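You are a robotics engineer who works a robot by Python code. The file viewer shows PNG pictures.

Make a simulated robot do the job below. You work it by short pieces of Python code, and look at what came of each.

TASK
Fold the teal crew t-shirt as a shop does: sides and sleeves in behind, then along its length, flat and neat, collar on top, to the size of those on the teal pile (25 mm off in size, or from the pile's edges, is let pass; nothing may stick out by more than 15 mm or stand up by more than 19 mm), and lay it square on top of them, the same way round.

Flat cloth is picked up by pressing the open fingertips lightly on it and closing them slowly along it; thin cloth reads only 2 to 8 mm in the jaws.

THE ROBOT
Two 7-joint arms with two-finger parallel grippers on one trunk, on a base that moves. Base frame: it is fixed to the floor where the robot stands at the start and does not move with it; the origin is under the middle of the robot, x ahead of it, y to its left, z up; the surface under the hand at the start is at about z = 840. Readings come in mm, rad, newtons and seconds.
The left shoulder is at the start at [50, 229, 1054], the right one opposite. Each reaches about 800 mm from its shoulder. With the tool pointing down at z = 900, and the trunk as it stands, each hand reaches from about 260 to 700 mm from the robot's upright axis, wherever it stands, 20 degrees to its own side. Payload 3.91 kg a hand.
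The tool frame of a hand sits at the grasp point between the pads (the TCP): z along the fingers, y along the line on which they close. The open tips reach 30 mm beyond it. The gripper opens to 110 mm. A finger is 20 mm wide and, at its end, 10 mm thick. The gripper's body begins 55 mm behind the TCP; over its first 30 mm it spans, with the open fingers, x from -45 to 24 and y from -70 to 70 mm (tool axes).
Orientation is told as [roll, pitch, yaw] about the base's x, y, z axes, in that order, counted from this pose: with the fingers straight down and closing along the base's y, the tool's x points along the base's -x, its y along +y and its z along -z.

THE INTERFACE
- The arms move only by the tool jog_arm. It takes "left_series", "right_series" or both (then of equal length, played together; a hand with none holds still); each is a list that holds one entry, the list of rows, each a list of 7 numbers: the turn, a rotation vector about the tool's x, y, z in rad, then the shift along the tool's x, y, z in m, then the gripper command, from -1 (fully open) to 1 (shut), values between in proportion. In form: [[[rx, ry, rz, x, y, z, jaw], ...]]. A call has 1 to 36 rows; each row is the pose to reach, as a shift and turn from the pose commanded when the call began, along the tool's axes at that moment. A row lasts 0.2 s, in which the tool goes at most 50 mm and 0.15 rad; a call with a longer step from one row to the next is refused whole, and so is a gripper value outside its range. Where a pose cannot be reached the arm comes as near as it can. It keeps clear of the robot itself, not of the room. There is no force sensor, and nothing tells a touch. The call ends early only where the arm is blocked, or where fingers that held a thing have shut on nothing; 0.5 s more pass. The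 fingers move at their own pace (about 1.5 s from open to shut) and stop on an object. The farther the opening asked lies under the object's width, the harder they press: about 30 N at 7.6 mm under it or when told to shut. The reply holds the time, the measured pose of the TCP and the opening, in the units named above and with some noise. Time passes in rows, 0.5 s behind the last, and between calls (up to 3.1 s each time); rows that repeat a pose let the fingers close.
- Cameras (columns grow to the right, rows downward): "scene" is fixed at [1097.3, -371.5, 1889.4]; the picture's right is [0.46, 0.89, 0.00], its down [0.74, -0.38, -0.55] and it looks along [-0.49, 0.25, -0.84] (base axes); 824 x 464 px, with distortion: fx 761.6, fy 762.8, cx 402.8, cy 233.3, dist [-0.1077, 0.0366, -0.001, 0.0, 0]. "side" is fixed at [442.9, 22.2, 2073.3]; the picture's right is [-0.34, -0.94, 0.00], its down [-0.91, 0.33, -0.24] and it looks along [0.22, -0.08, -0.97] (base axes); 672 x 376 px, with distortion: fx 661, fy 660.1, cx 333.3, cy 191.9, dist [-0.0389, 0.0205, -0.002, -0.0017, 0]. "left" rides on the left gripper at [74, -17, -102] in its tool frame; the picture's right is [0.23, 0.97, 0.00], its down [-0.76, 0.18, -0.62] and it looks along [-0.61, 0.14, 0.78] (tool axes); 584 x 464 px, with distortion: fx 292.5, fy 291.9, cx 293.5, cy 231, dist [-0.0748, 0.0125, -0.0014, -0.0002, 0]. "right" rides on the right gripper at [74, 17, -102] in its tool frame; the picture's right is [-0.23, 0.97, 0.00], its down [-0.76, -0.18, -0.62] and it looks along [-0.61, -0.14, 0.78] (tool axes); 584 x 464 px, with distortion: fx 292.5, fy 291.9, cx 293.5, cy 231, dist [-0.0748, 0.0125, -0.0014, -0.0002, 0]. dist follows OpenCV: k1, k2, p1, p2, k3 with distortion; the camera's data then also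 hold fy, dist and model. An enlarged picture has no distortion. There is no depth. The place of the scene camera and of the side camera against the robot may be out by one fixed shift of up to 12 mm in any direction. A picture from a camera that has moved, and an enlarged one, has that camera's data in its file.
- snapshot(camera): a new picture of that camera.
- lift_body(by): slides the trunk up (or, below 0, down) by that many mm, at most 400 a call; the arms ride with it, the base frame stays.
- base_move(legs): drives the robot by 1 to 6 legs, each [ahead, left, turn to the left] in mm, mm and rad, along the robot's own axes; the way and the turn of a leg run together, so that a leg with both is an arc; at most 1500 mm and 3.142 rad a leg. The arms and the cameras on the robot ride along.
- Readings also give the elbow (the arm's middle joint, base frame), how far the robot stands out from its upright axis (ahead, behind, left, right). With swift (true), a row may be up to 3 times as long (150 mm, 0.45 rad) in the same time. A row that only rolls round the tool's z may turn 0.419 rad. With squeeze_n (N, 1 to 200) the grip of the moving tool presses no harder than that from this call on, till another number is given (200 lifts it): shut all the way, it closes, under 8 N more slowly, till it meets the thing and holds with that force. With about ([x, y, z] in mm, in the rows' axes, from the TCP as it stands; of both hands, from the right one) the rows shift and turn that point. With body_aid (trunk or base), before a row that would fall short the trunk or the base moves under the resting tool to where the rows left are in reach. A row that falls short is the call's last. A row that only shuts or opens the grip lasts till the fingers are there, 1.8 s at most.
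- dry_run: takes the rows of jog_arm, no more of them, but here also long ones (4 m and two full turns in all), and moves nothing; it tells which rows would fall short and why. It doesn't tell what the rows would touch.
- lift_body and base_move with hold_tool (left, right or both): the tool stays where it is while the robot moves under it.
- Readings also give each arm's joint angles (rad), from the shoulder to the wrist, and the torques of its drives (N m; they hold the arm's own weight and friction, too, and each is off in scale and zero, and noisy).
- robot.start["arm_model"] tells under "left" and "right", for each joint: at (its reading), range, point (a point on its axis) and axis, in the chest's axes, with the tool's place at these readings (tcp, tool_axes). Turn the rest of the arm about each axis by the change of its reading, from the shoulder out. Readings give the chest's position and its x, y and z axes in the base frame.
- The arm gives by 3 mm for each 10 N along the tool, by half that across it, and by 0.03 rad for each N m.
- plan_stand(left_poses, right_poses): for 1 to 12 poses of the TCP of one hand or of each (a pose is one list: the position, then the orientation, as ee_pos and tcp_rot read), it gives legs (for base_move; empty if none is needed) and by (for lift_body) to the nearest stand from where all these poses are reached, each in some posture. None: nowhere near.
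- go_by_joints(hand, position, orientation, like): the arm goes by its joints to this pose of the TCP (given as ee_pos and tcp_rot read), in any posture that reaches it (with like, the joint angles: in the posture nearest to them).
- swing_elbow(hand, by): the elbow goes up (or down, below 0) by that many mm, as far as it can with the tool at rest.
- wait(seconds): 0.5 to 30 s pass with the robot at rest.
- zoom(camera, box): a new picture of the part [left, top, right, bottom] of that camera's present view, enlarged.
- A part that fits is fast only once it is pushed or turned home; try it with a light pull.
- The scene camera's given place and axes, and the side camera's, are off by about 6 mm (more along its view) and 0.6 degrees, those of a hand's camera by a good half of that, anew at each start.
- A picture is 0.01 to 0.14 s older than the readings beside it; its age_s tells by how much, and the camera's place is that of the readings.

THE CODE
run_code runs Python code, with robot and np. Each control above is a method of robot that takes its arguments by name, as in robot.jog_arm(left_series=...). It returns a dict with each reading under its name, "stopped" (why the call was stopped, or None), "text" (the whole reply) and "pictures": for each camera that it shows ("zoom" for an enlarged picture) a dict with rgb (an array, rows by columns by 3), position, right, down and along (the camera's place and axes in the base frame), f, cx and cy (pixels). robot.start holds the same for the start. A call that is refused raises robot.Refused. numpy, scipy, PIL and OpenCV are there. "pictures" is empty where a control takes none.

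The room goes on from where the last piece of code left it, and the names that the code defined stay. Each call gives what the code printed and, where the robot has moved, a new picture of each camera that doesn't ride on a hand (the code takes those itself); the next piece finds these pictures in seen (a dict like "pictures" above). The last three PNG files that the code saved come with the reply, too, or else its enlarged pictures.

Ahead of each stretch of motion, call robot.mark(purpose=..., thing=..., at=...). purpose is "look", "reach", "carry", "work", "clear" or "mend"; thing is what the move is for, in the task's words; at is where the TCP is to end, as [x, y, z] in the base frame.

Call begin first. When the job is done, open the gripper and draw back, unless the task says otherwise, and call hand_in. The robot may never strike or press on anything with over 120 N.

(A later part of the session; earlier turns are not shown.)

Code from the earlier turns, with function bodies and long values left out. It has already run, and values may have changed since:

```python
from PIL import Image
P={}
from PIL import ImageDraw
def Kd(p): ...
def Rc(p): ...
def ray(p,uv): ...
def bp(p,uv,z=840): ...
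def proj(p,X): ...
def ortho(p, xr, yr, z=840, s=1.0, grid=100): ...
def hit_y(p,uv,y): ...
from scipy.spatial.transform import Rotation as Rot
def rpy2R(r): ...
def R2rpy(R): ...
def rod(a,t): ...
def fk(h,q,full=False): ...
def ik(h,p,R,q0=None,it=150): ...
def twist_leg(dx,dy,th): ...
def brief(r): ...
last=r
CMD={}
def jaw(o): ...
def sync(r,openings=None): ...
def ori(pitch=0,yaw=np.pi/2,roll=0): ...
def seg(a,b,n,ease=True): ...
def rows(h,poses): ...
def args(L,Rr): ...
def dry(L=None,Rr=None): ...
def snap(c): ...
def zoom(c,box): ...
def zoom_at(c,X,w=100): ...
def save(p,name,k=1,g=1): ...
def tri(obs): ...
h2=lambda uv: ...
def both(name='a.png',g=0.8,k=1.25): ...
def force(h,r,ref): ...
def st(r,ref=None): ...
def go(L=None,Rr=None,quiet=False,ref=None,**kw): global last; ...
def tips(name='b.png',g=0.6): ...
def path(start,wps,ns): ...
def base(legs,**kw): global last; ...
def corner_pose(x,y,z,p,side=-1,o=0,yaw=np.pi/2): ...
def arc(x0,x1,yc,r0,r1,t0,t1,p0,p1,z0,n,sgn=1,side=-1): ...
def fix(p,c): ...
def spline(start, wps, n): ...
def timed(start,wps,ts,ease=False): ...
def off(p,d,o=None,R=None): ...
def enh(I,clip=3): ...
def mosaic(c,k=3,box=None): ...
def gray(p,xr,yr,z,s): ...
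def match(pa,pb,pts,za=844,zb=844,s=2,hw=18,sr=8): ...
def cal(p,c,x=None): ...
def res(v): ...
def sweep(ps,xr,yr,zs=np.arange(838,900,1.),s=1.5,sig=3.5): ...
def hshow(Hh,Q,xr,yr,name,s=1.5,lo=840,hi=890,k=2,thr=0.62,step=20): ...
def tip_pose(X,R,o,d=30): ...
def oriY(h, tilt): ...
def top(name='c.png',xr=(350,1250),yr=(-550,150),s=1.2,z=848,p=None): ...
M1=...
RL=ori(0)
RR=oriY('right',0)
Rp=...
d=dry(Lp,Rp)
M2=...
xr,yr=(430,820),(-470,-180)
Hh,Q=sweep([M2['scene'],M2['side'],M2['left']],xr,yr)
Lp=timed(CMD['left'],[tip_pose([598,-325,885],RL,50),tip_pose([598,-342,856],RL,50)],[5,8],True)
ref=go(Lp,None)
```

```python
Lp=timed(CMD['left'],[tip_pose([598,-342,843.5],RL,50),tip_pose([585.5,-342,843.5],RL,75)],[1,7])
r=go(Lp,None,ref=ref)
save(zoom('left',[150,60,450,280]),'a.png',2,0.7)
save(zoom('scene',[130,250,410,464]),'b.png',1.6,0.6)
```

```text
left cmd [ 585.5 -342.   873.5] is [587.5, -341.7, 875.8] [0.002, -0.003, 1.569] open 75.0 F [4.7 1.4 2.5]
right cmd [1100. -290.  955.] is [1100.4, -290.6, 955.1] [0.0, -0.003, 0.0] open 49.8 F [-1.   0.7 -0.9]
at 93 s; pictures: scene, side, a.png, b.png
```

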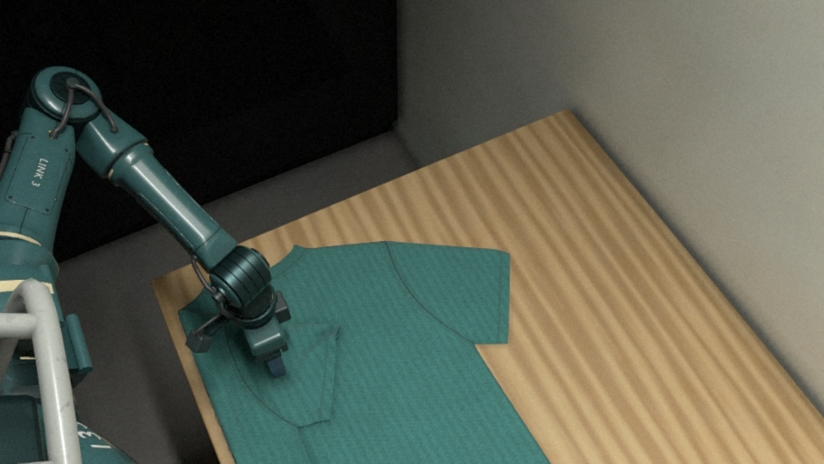

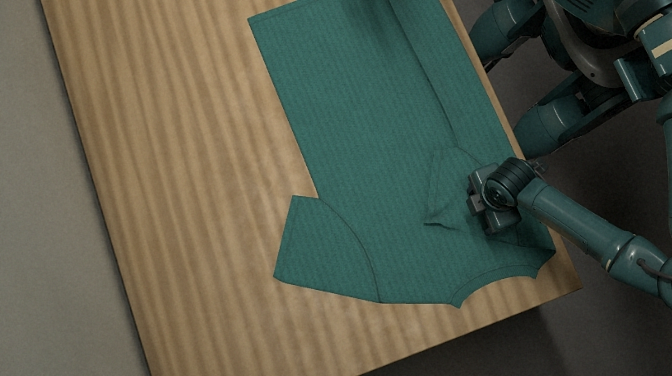

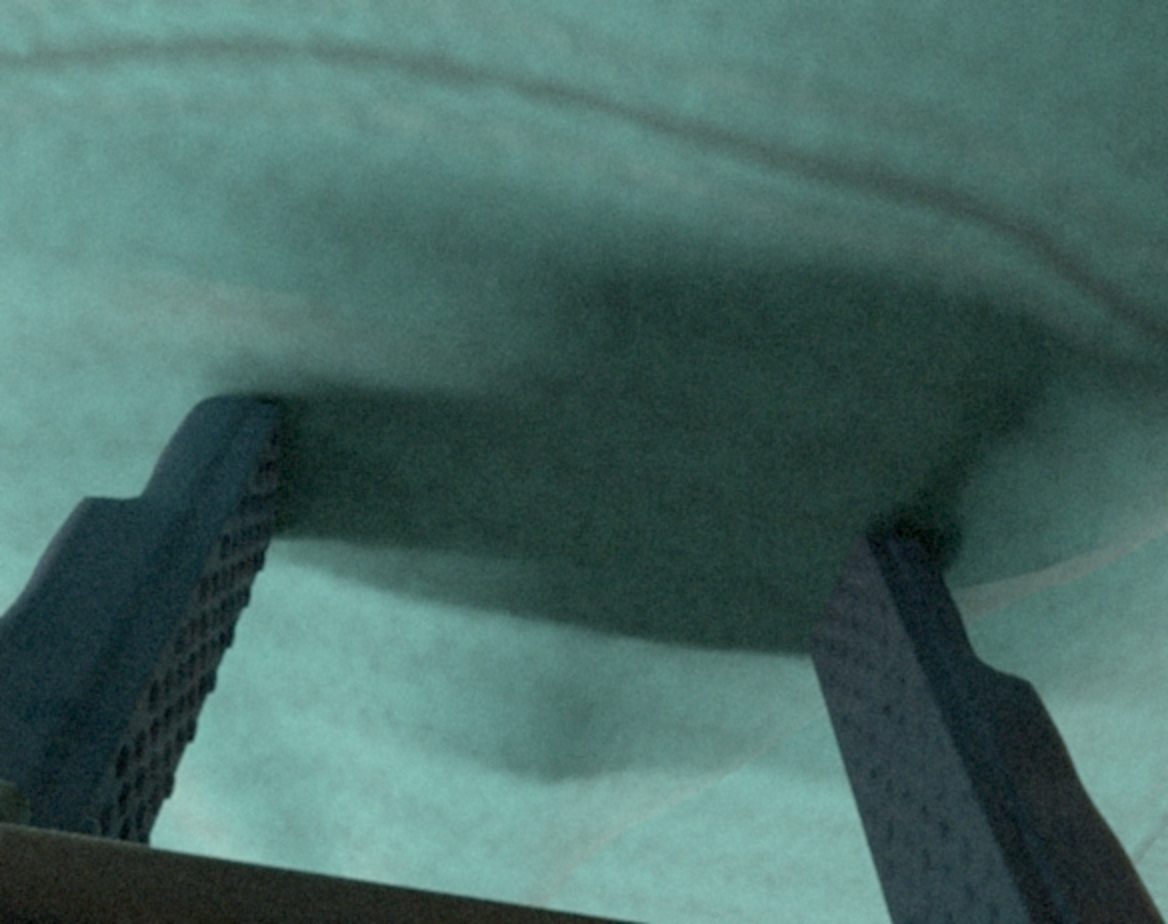

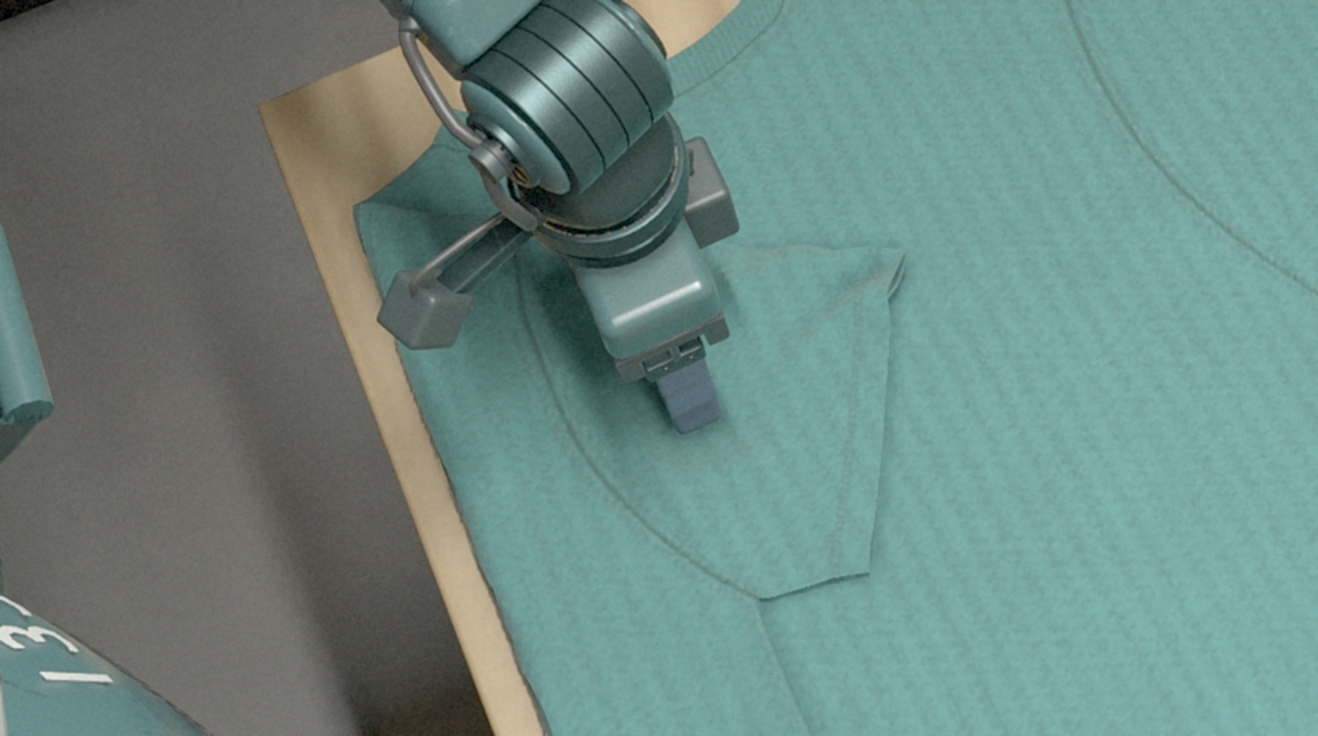

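```python
def best_ik(h,pose,basep,lift,q0s=None,n=6):
    x,y,th=basep; Rb=Rot.from_euler('z',th).as_matrix()
    p=Rb.T@(pose[0]-np.array([x,y,1054+lift])); R=Rb.T@pose[1]
    q,e=ik(h,p,R,q0=last[h+'_joint angles'] if q0s is None else q0s)
    return q,e
import warnings; warnings.filterwarnings('ignore')
Lg=tip_pose([606,36,842],oriY('left',0),36); Rg=tip_pose([1105,-80,838],oriY('right',0),36)
Le=tip_pose([606,-344,860],oriY('left',-0.85),0); Re=tip_pose([1105,-206,850],oriY('right',-0.85),0)
for lift in [170,110,60]:
    for b in [(864,-644,1.556),(864,-620,1.556),(864,-605,1.556),(850,-630,1.40),(850,-640,1.30)]:
        o=[best_ik(h,p,b,lift) for h,p in (('left',Lg),('right',Rg))]
        print(lift,b,[(round(e,3),round(q[3],2)) for q,e in o])
    for b in [(864,-720,1.556),(864,-780,1.556),(864,-840,1.556),(850,-780,1.40),(850,-840,1.40)]:
        o=[best_ik(h,p,b,lift) for h,p in (('left',Le),('right',Re))]
        print('   end',lift,b,[(round(e,3),q.round(1).tolist()) for q,e in o])
def plist(p): return [*map(float,p[0]),*map(float,R2rpy(p[1]))]
print(robot.plan_stand(left_poses=[plist(Lg)],right_poses=[plist(Rg)])['text'])
```

```text
170 (864, -644, 1.556) [(np.float64(0.123), np.float64(0.06)), (np.float64(0.0), np.float64(1.08))]
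170 (864, -620, 1.556) [(np.float64(0.041), np.float64(0.06)), (np.float64(0.0), np.float64(1.23))]
170 (864, -605, 1.556) [(np.float64(0.001), np.float64(0.26)), (np.float64(0.0), np.float64(1.32))]
170 (850, -630, 1.4) [(np.float64(0.0), np.float64(0.51)), (np.float64(0.0), np.float64(0.91))]
170 (850, -640, 1.3) [(np.float64(0.0), np.float64(0.66)), (np.float64(0.001), np.float64(0.57))]
   end 170 (864, -720, 1.556) [(np.float64(0.035), [-0.4, -0.4, 0.4, 2.3, -2.8, 1.1, -2.2]), (np.float64(0.105), [0.7, 1.0, -1.2, 1.9, -2.8, 1.0, -0.4])]
   end 170 (864, -780, 1.556) [(np.float64(0.086), [-0.2, -0.4, 0.4, 2.2, -2.8, 1.1, -2.2]), (np.float64(0.048), [1.1, 0.9, -1.6, 1.7, -2.8, 0.8, -0.2])]
   end 170 (864, -840, 1.556) [(np.float64(0.133), [-0.1, 0.6, -0.2, 2.0, -2.8, 1.1, -1.1]), (np.float64(0.0), [1.3, 0.7, -1.9, 1.5, -2.8, 0.7, -0.0])]
   end 170 (850, -780, 1.4) [(np.float64(0.063), [-0.3, -0.4, 0.5, 2.3, -2.8, 1.1, -2.1]), (np.float64(0.01), [1.1, 0.7, -1.7, 1.6, -2.8, 0.8, -0.2])]
   end 170 (850, -840, 1.4) [(np.float64(0.13), [-0.3, 0.2, 0.2, 2.1, -2.8, 1.0, -1.5]), (np.float64(0.0), [1.3, 0.5, -1.9, 1.3, -2.7, 0.6, -0.2])]
110 (864, -644, 1.556) [(np.float64(0.084), np.float64(0.06)), (np.float64(0.0), np.float64(1.19))]
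110 (864, -620, 1.556) [(np.float64(0.002), np.float64(0.13)), (np.float64(0.0), np.float64(1.33))]
110 (864, -605, 1.556) [(np.float64(0.0), np.float64(0.56)), (np.float64(0.0), np.float64(1.41))]
110 (850, -630, 1.4) [(np.float64(0.0), np.float64(0.69)), (np.float64(0.001), np.float64(1.03))]
110 (850, -640, 1.3) [(np.float64(0.0), np.float64(0.81)), (np.float64(0.001), np.float64(0.74))]
   end 110 (864, -720, 1.556) [(np.float64(0.071), [-0.4, -0.3, 0.4, 2.5, -2.8, 1.3, -2.0]), (np.float64(0.031), [1.1, 1.0, -1.6, 2.1, -2.8, 1.0, -0.2])]
   end 110 (864, -780, 1.556) [(np.float64(0.09), [-0.2, 0.7, -0.1, 2.3, -2.8, 1.3, -1.0]), (np.float64(0.0), [1.4, 0.9, -2.0, 1.8, -2.8, 0.9, 0.0])]
   end 110 (864, -840, 1.556) [(np.float64(0.03), [0.5, 1.1, -0.9, 2.2, -2.8, 1.1, -0.4]), (np.float64(0.0), [1.4, 0.8, -1.9, 1.6, -2.7, 0.8, -0.1])]
   end 110 (850, -780, 1.4) [(np.float64(0.104), [-0.4, 0.0, 0.3, 2.4, -2.8, 1.3, -1.6]), (np.float64(0.0), [1.4, 0.7, -1.9, 1.7, -2.7, 0.8, -0.1])]
   end 110 (850, -840, 1.4) [(np.float64(0.06), [-0.1, 1.0, -0.3, 2.3, -2.8, 1.1, -0.6]), (np.float64(0.001), [1.4, 0.6, -1.9, 1.4, -2.6, 0.7, -0.2])]
60 (864, -644, 1.556) [(np.float64(0.062), np.float64(0.06)), (np.float64(0.001), np.float64(1.24))]
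60 (864, -620, 1.556) [(np.float64(0.0), np.float64(0.41)), (np.float64(0.0), np.float64(1.38))]
60 (864, -605, 1.556) [(np.float64(0.001), np.float64(0.66)), (np.float64(0.0), np.float64(1.46))]
60 (850, -630, 1.4) [(np.float64(0.0), np.float64(0.77)), (np.float64(0.0), np.float64(1.09))]
60 (850, -640, 1.3) [(np.float64(0.001), np.float64(0.87)), (np.float64(0.0), np.float64(0.81))]
   end 60 (864, -720, 1.556) [(np.float64(0.14), [-0.3, 0.8, -0.1, 2.5, -2.8, 1.3, -0.9]), (np.float64(0.0), [1.6, 1.0, -2.0, 2.2, -2.8, 1.0, 0.0])]
   end 60 (864, -780, 1.556) [(np.float64(0.005), [0.2, 1.2, -0.6, 2.4, -2.8, 1.2, -0.4]), (np.float64(0.001), [1.6, 0.9, -1.9, 1.9, -2.6, 0.9, -0.1])]
   end 60 (864, -840, 1.556) [(np.float64(0.0), [1.4, 1.2, -1.8, 2.2, -2.8, 1.1, -0.1]), (np.float64(0.0), [1.5, 0.8, -1.9, 1.7, -2.5, 0.8, -0.2])]
   end 60 (850, -780, 1.4) [(np.float64(0.074), [-0.3, 1.0, -0.0, 2.5, -2.8, 1.3, -0.6]), (np.float64(0.0), [1.5, 0.7, -1.9, 1.8, -2.6, 0.8, -0.2])]
   end 60 (850, -840, 1.4) [(np.float64(0.0), [1.5, 1.4, -2.0, 2.4, -2.8, 1.1, -0.0]), (np.float64(0.0), [1.5, 0.6, -1.9, 1.5, -2.4, 0.7, -0.3])]
legs: [[0.0, 0.0, -0.262]]
by: -200.0
at 93 s; pictures: scene, side
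```

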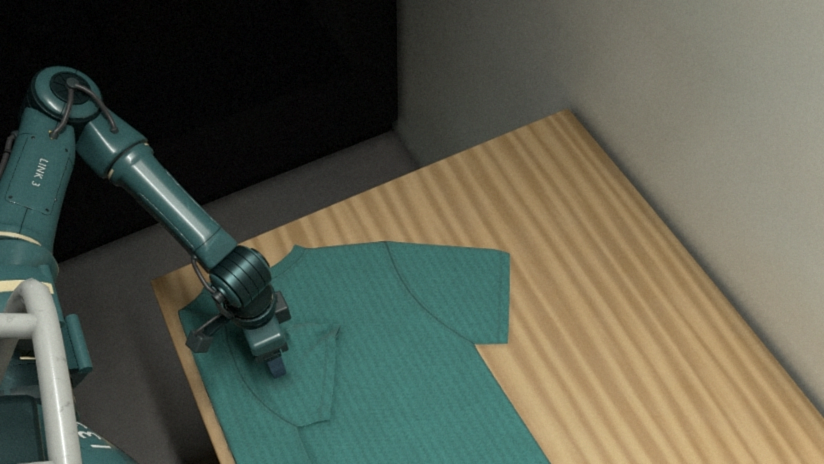

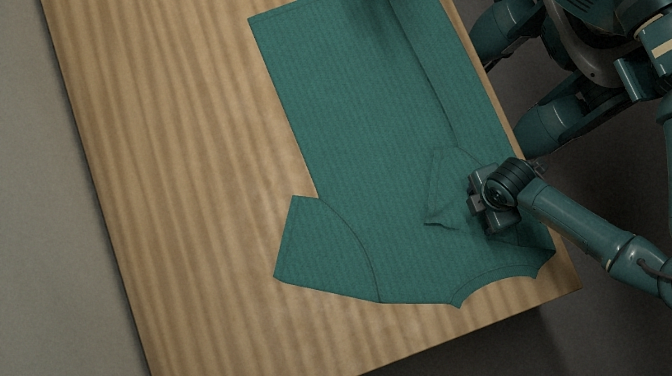

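```python
robot.mark(purpose='reach',thing='teal crew t-shirt: far sleeve tip and far hem corner',at=[606,36,872])
CMD['left'][0]=np.array([585.5,-342,873.5])
Lp=timed(CMD['left'],[tip_pose([587,-340,880],RL,75),tip_pose([603,-130,1045],oriY('left',0),36)],[2,14])
Rp=timed(CMD['right'],[tip_pose([1105,-170,1045],oriY('right',0),36)],[14],True)
d=dry(Lp,Rp)
if 'every row' in d['text']:
    go(Lp,Rp)
    M3={c:cal(mosaic(c,k,b),c) for c,k,b in [('scene',3,[120,200,600,464]),('side',3,[220,0,600,330]),('left',2,[0,0,584,400]),('right',2,[0,0,584,400])]}
    xr,yr=(430,820),(-470,-180)
    Hh,Q=sweep([M3['scene'],M3['side']],xr,yr); hshow(Hh,Q,xr,yr,'a.png')
    ortho(M3['right'],(960,1180),(-480,0),z=846,s=2.5,grid=20).save('b.png')
    top(p=M3['side'])
    r=robot.lift_body(by=-130); sync(r); last=r; st(r)
    base([[28,0,0]])
```

```text
every row is in reach
left cmd [ 603. -130. 1075.] is [602.9, -130.3, 1074.7] [-0.002, -0.004, -3.138] open 36.2 F 
right cmd [1105. -170. 1075.] is [1105.8, -169.6, 1074.6] [0.0, 0.003, -0.002] open 34.7 F 
left cmd [ 602.9 -130.4  945.4] is [602.9, -130.4, 945.4] [-0.003, -0.002, -3.138] open 36.2 F 
right cmd [1105.5 -170.1  945.6] is [1105.5, -170.1, 945.6] [0.002, 0.003, -0.002] open 34.7 F 
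left cmd [ 603.4 -103.6  944.1] is [603.4, -103.6, 944.1] [-0.002, -0.004, -3.138] open 36.2 F 
right cmd [1105.8 -143.   944.8] is [1105.8, -143.0, 944.8] [0.0, 0.003, -0.002] open 34.7 F 
base [864.4, -619.3, 1.555] [864.2, -617.1, 1094.9] None {}
at 99 s; pictures: scene, side, a.png, b.png, c.png
```

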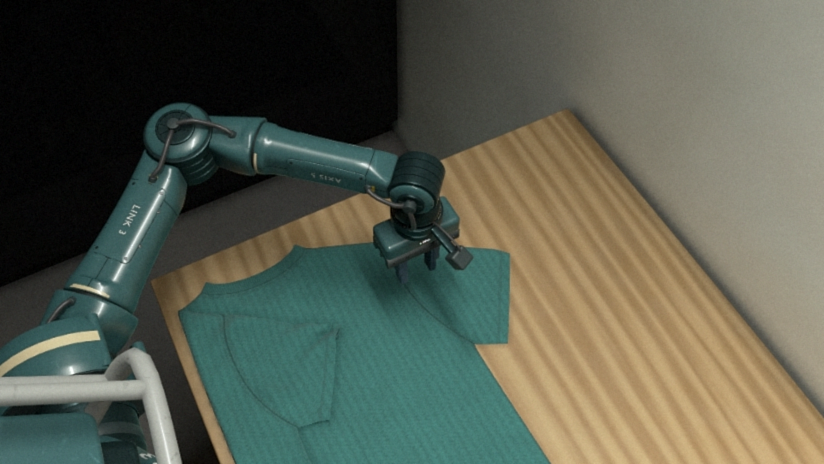

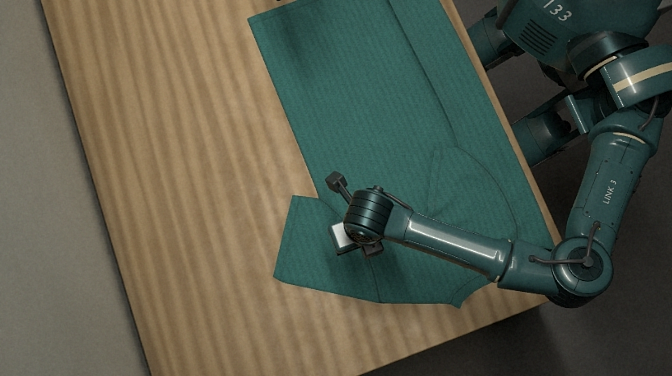

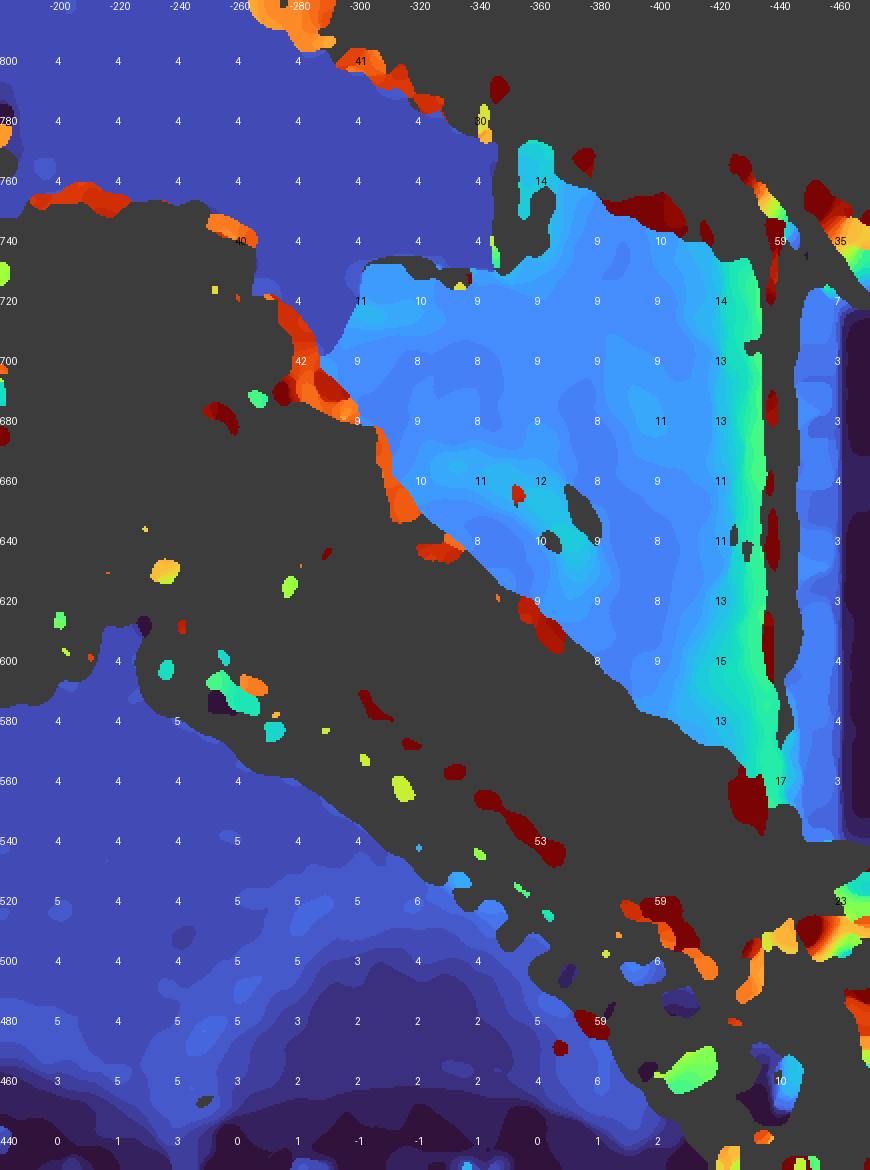

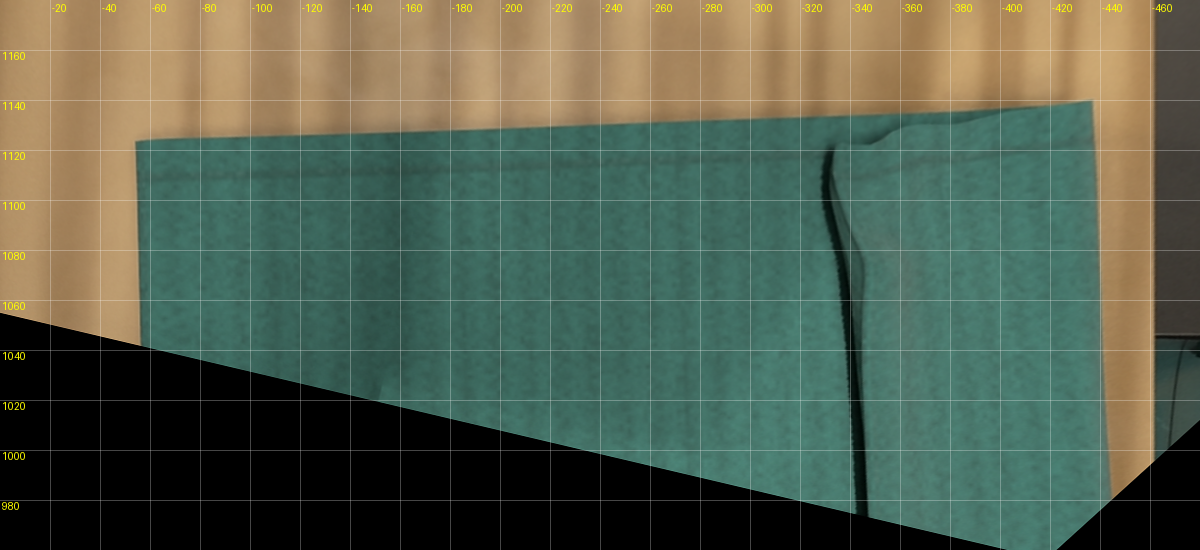

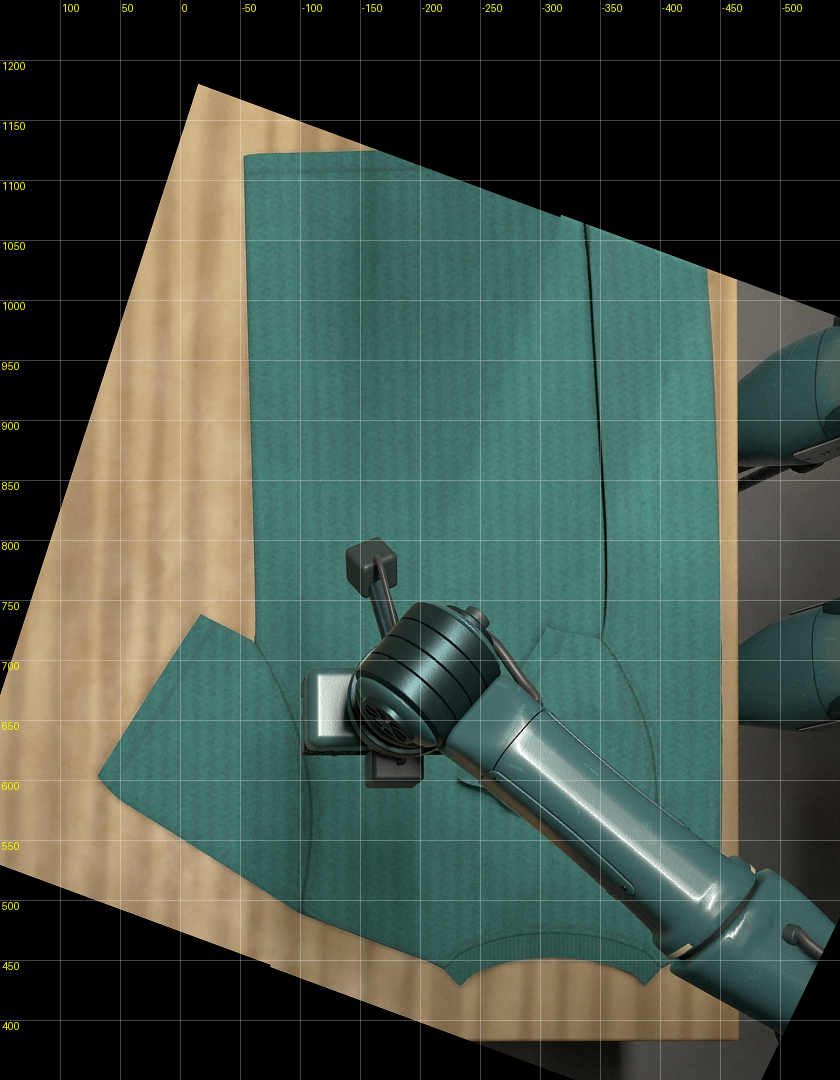

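```python
Lh=tip_pose([605,37,858],oriY('left',0),36); Rh=tip_pose([1106,-81,854],oriY('right',0),36)
Lp=timed(CMD['left'],[tip_pose([605,10,895],oriY('left',0),36),Lh],[5,8],True); Rp=timed(CMD['right'],[tip_pose([1106,-92,890],oriY('right',0),36),Rh],[5,8],True)
d=dry(Lp+seg(Lh,off(Lh,[0,0,-20]),2),Rp+seg(Rh,off(Rh,[0,0,-20]),2))
if 'every row' in d['text']:
    ref=go(Lp,Rp)
    snap('left');snap('right');both('a.png')
    def marks(I,xr,yr,s,rects):
        D=ImageDraw.Draw(I)
        for (x0,x1,y0,y1) in rects: D.rectangle([(yr[1]-y1)*s,(xr[1]-x1)*s,(yr[1]-y0)*s,(xr[1]-x0)*s],outline=(255,0,0))
        return I
    xr,yr=(540,680),(-30,110); a=marks(ortho(cal(P['left'],'left'),xr,yr,z=844,s=4,grid=20),xr,yr,4,[(595,615,55,65),(595,615,9,19)])
    xr,yr=(1030,1170),(-150,-10); b=marks(ortho(cal(P['right'],'right'),xr,yr,z=844,s=4,grid=20),xr,yr,4,[(1096,1116,-63,-53),(1096,1116,-109,-99)])
    Image.fromarray(np.hstack([a,b])).save('b.png')
```

```text
every row is in reach
left cmd [605.  37. 888.] is [604.9, 36.5, 888.8] [0.0, 0.002, -3.138] open 36.2 F 
right cmd [1106.  -81.  884.] is [1106.1, -81.1, 884.4] [0.0, 0.002, 0.0] open 34.7 F
at 101 s; pictures: scene, side, a.png, b.png
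```

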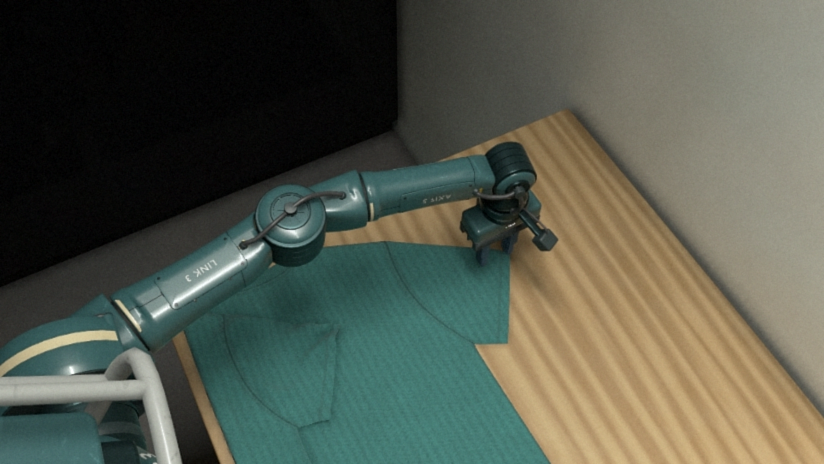

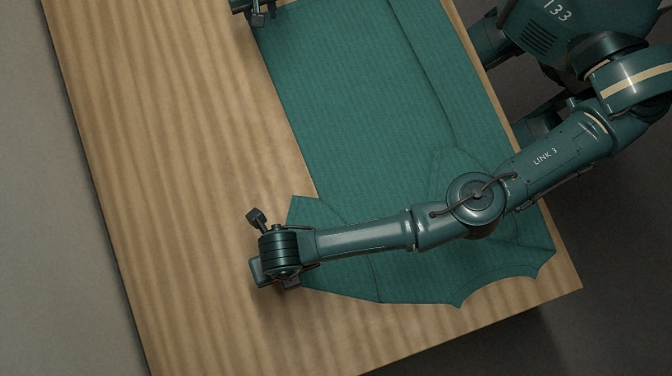

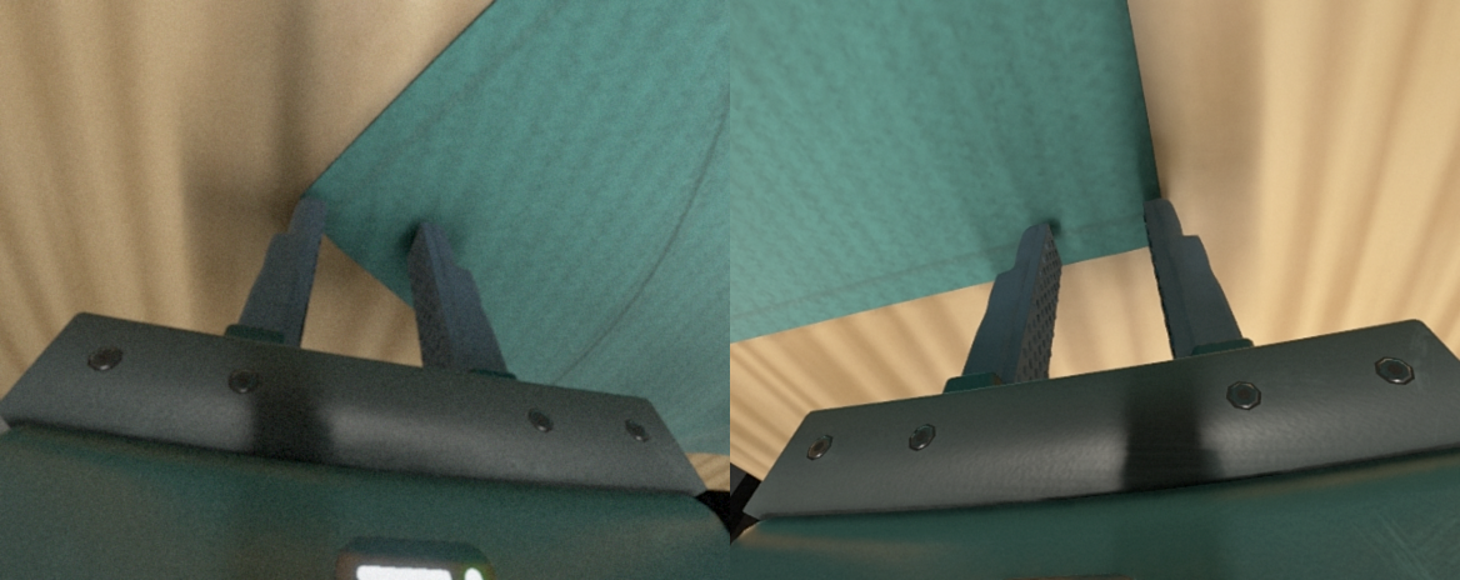

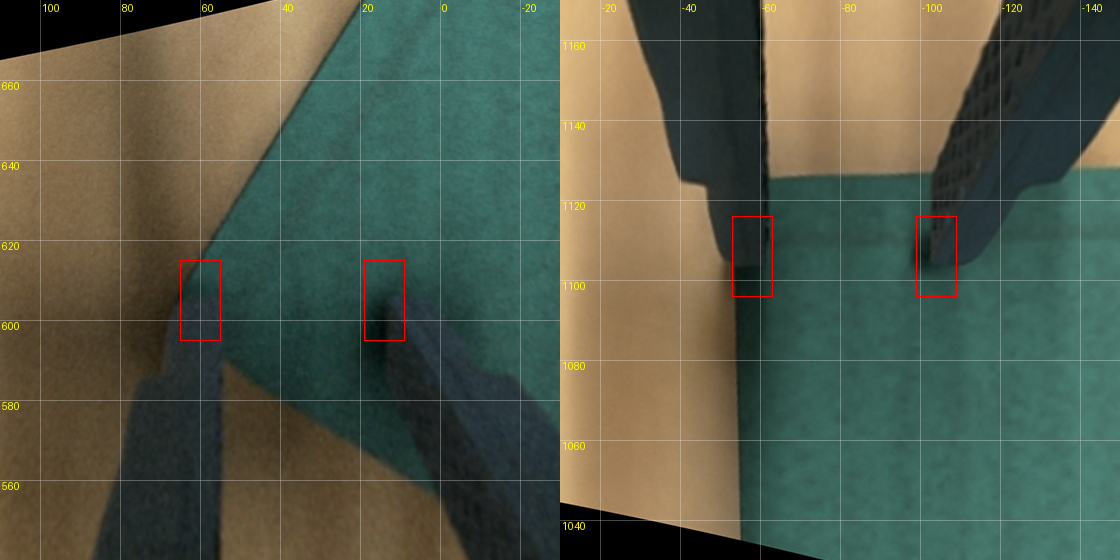

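```python
Lg=tip_pose([605,37,841.5],oriY('left',0),36); Rg=tip_pose([1110,-81,836.5],oriY('right',0),36)
r=go(seg(CMD['left'],Lg,4),seg(CMD['right'],Rg,4),ref=ref)
tips('b.png')
```

```text
left cmd [605.   37.  871.5] is [604.9, 36.5, 874.3] [-0.002, 0.002, -3.138] open 36.2 F [0.  0.  3.2]
right cmd [1110.   -81.   866.5] is [1109.7, -81.0, 868.1] [0.002, 0.003, 0.0] open 34.7 F [-0.7 -1.1  3.4]
at 103 s; pictures: scene, side, b.png
```

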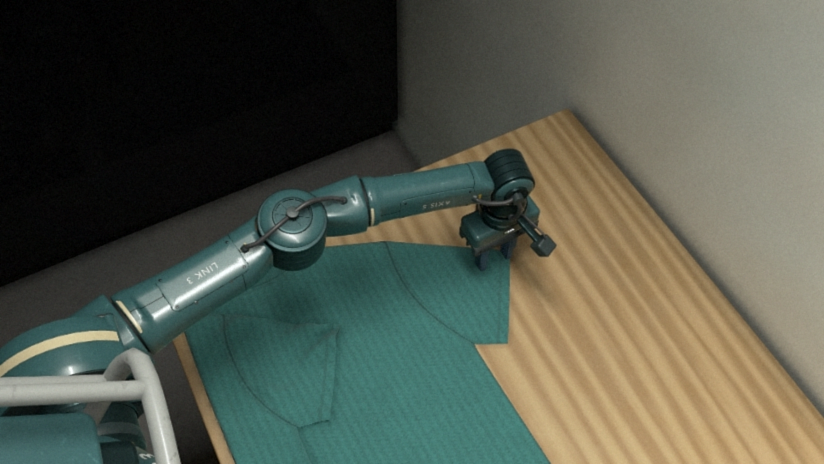

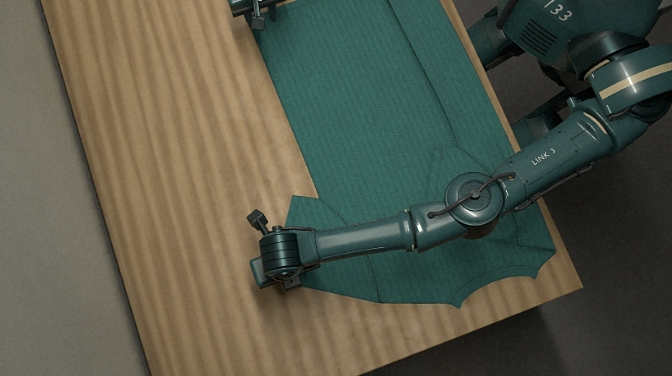

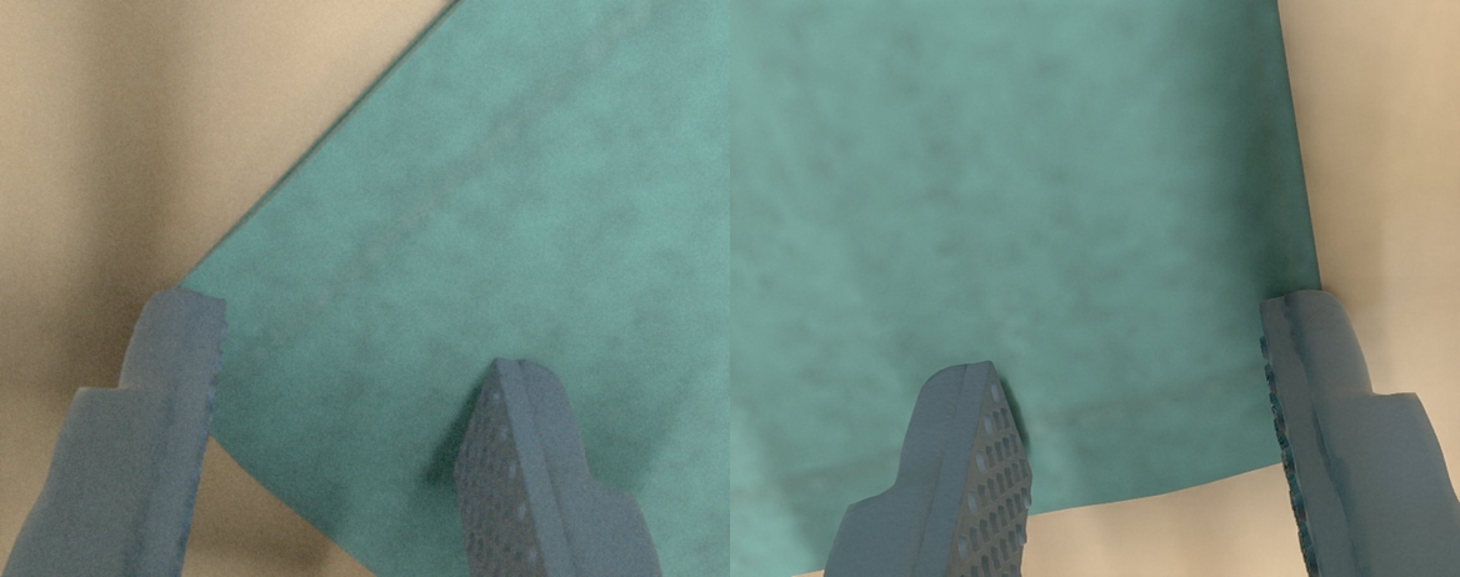

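```python
l0,r0=CMD['left'],CMD['right']
r=go(seg(l0,off(l0,[0,-15,-0.7],0),10,False),seg(r0,off(r0,[0,-15,-1.5],0),10,False),ref=ref)
tips('b.png')
```

```text
left cmd [605.   22.  870.8] is [605.6, 22.5, 874.4] [-0.005, 0.002, 3.14] open 5.4 F [-0.2  2.2  3.6]
right cmd [1110.  -96.  865.] is [1109.5, -95.2, 868.1] [0.007, 0.0, -0.002] open 4.3 F [-0.1  1.8  4.7]
at 105 s; pictures: scene, side, b.png
```

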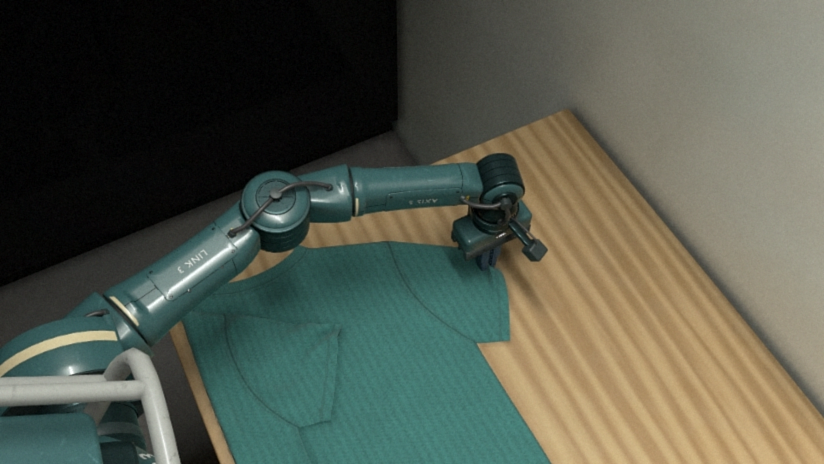

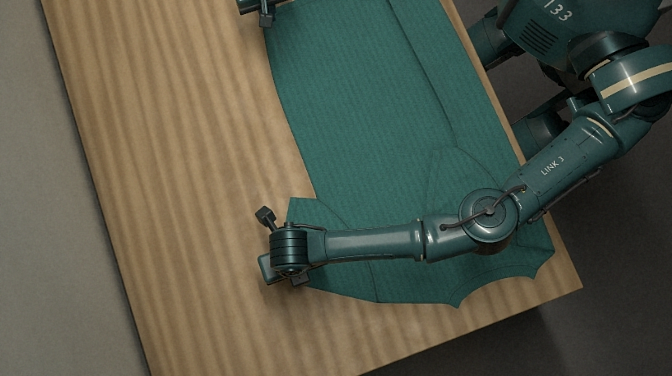

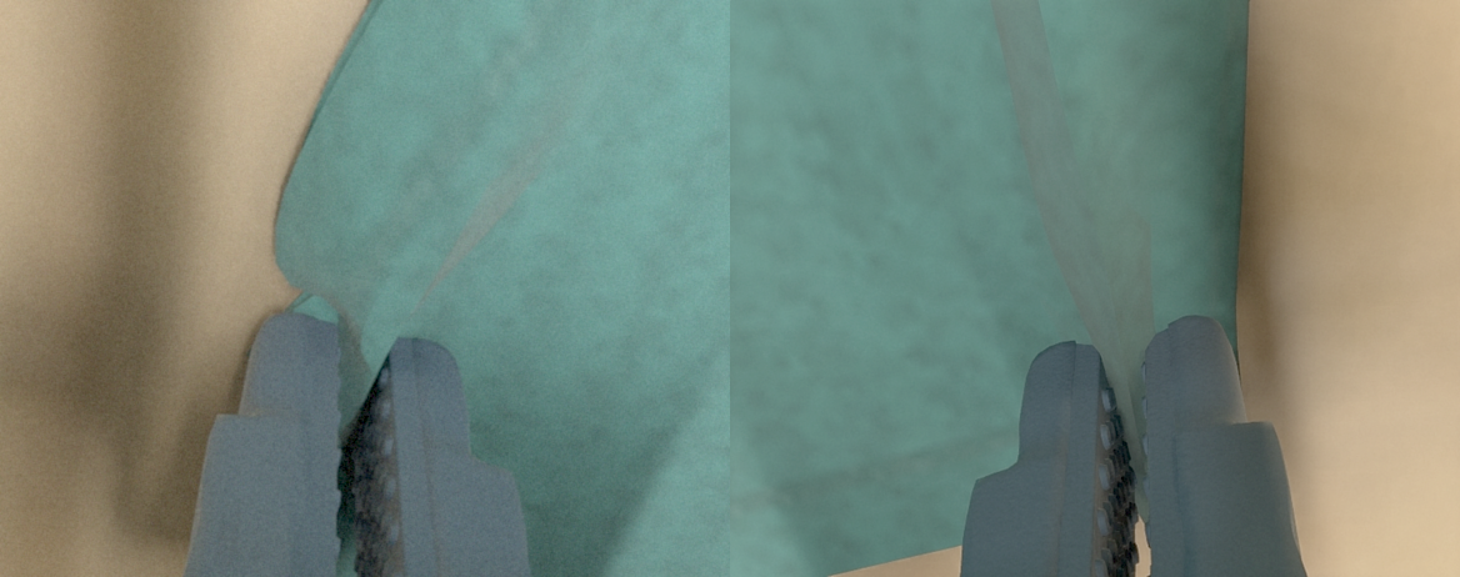

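```python
robot.mark(purpose='work',thing='teal crew t-shirt: fold far side and sleeve in',at=[603,-358,879])
YL=lambda t:oriY('left',t); YR=lambda t:oriY('right',t)
Lp=timed(CMD['left'],[tip_pose([605,15,865],YL(0),0),tip_pose([604,-50,950],YL(-0.1),0),tip_pose([603,-160,1015],YL(-0.45),0)],[2.5,7,13],True)
Rp=timed(CMD['right'],[tip_pose([1110,-97,848],YR(0),0),tip_pose([1113,-115,872],YR(-0.1),0),tip_pose([1116,-148,888],YR(-0.45),0)],[2.5,7,13],True)
d=dry(Lp,Rp)
if 'every row' in d['text']:
    go(Lp,Rp)
    snap('left');snap('right');both('a.png')
    save(zoom('scene',[200,200,560,464]),'b.png',1.6,0.6)
    top()
```

```text
every row is in reach
left cmd [ 603. -173. 1042.] is [602.8, -173.0, 1042.4] [-0.452, 0.002, 3.142] open 5.0 F 
right cmd [1116. -161.  915.] is [1115.8, -160.9, 915.6] [0.447, 0.0, 0.0] open 4.2 F
at 109 s; pictures: scene, side, a.png, b.png, c.png
```

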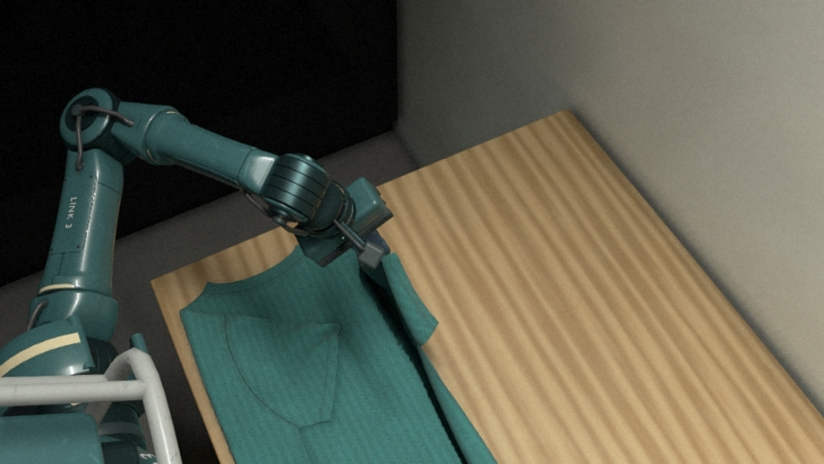

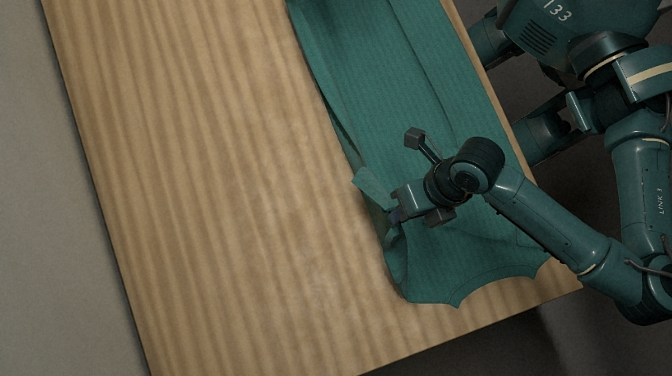

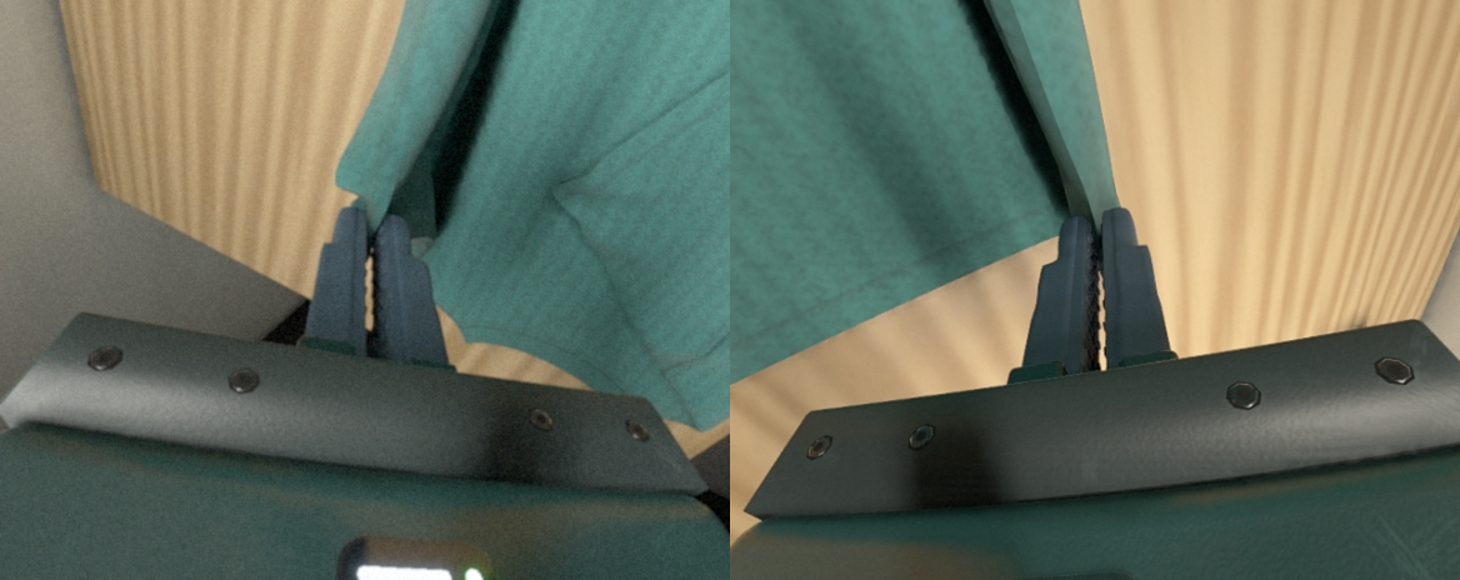

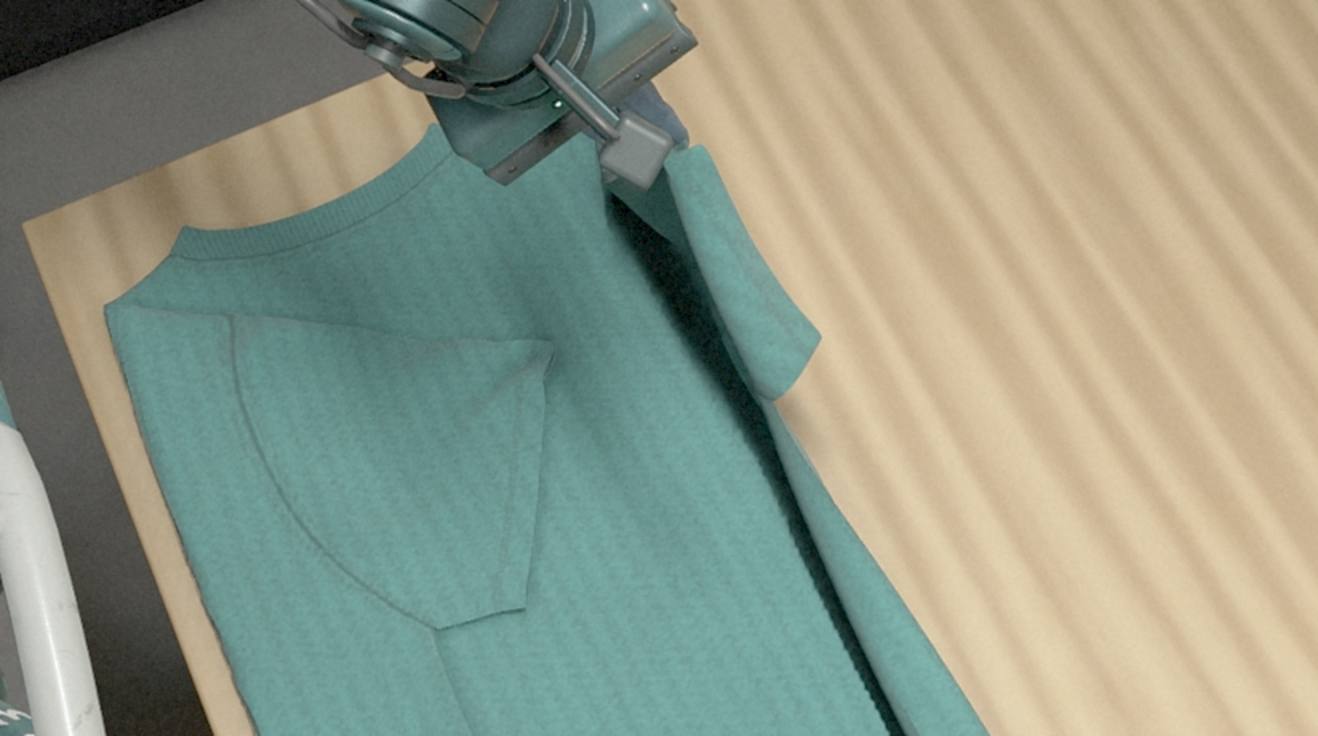

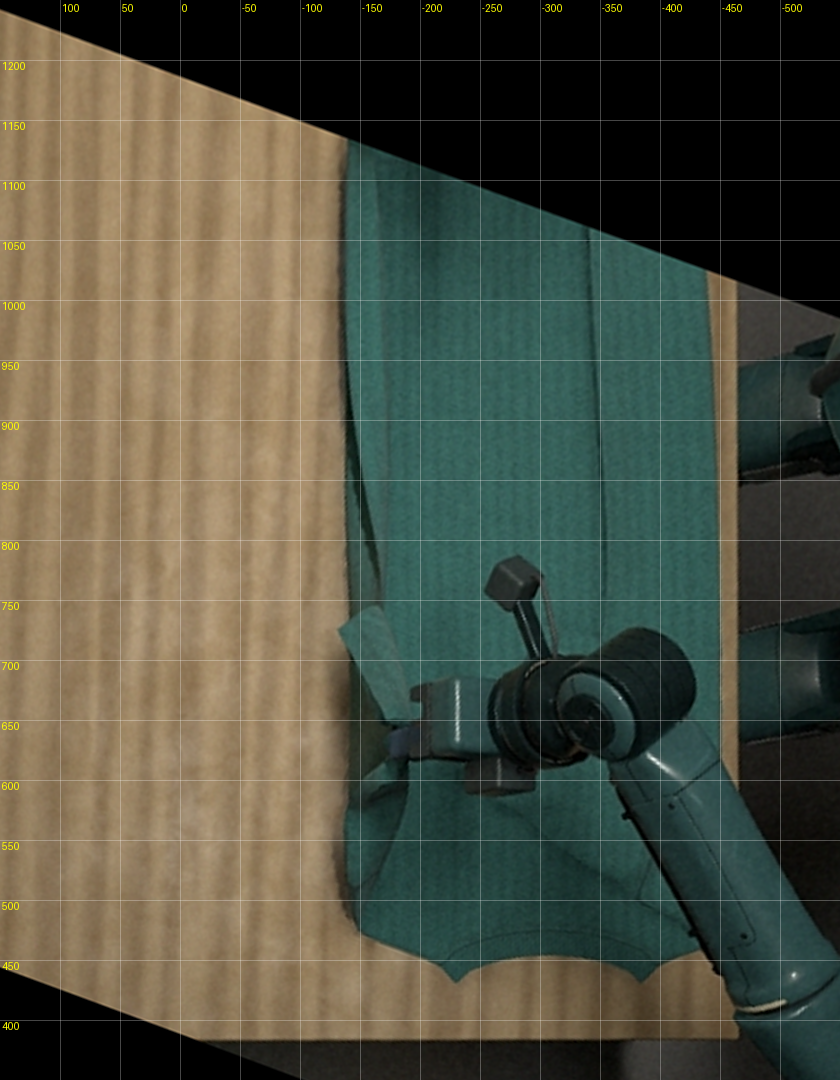

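```python
base([[-215,0,0]],hold_tool='both')
Lp=timed(CMD['left'],[tip_pose([602,-215,983],YL(-0.7),0),tip_pose([601,-275,923],YL(-0.85),0),tip_pose([600,-335,861],YL(-0.88),0)],[4,8,14],True)
Rp=timed(CMD['right'],[tip_pose([1117,-166,880],YR(-0.7),0),tip_pose([1118,-183,866],YR(-0.85),0),tip_pose([1118,-198,853],YR(-0.88),0)],[4,8,14],True)
d=dry(Lp,Rp)
if 'every row' in d['text']:
    go(Lp,Rp)
    snap('left');snap('right');both('a.png')
    save(zoom('scene',[200,200,560,464]),'b.png',1.6,0.6)
    top()
```

```text
left cmd [ 600.5 -166.2 1042.4] is [600.5, -166.2, 1042.4] [-0.454, 0.002, -3.142] open 5.0 F 
right cmd [1114.  -152.6  915.3] is [1114.0, -152.6, 915.3] [0.454, 0.002, 0.004] open 4.2 F 
base [859.6, -827.6, 1.563] [861.5, -824.5, 1095.7] None {}
every row is in reach
left cmd [ 600.  -358.1  880.1] is [600.6, -358.5, 879.9] [-0.879, 0.0, -3.14] open 3.4 F 
right cmd [1118.  -221.1  872.1] is [1118.1, -221.5, 872.1] [0.878, -0.002, -0.002] open 4.2 F
at 118 s; pictures: scene, side, a.png, b.png, c.png
```

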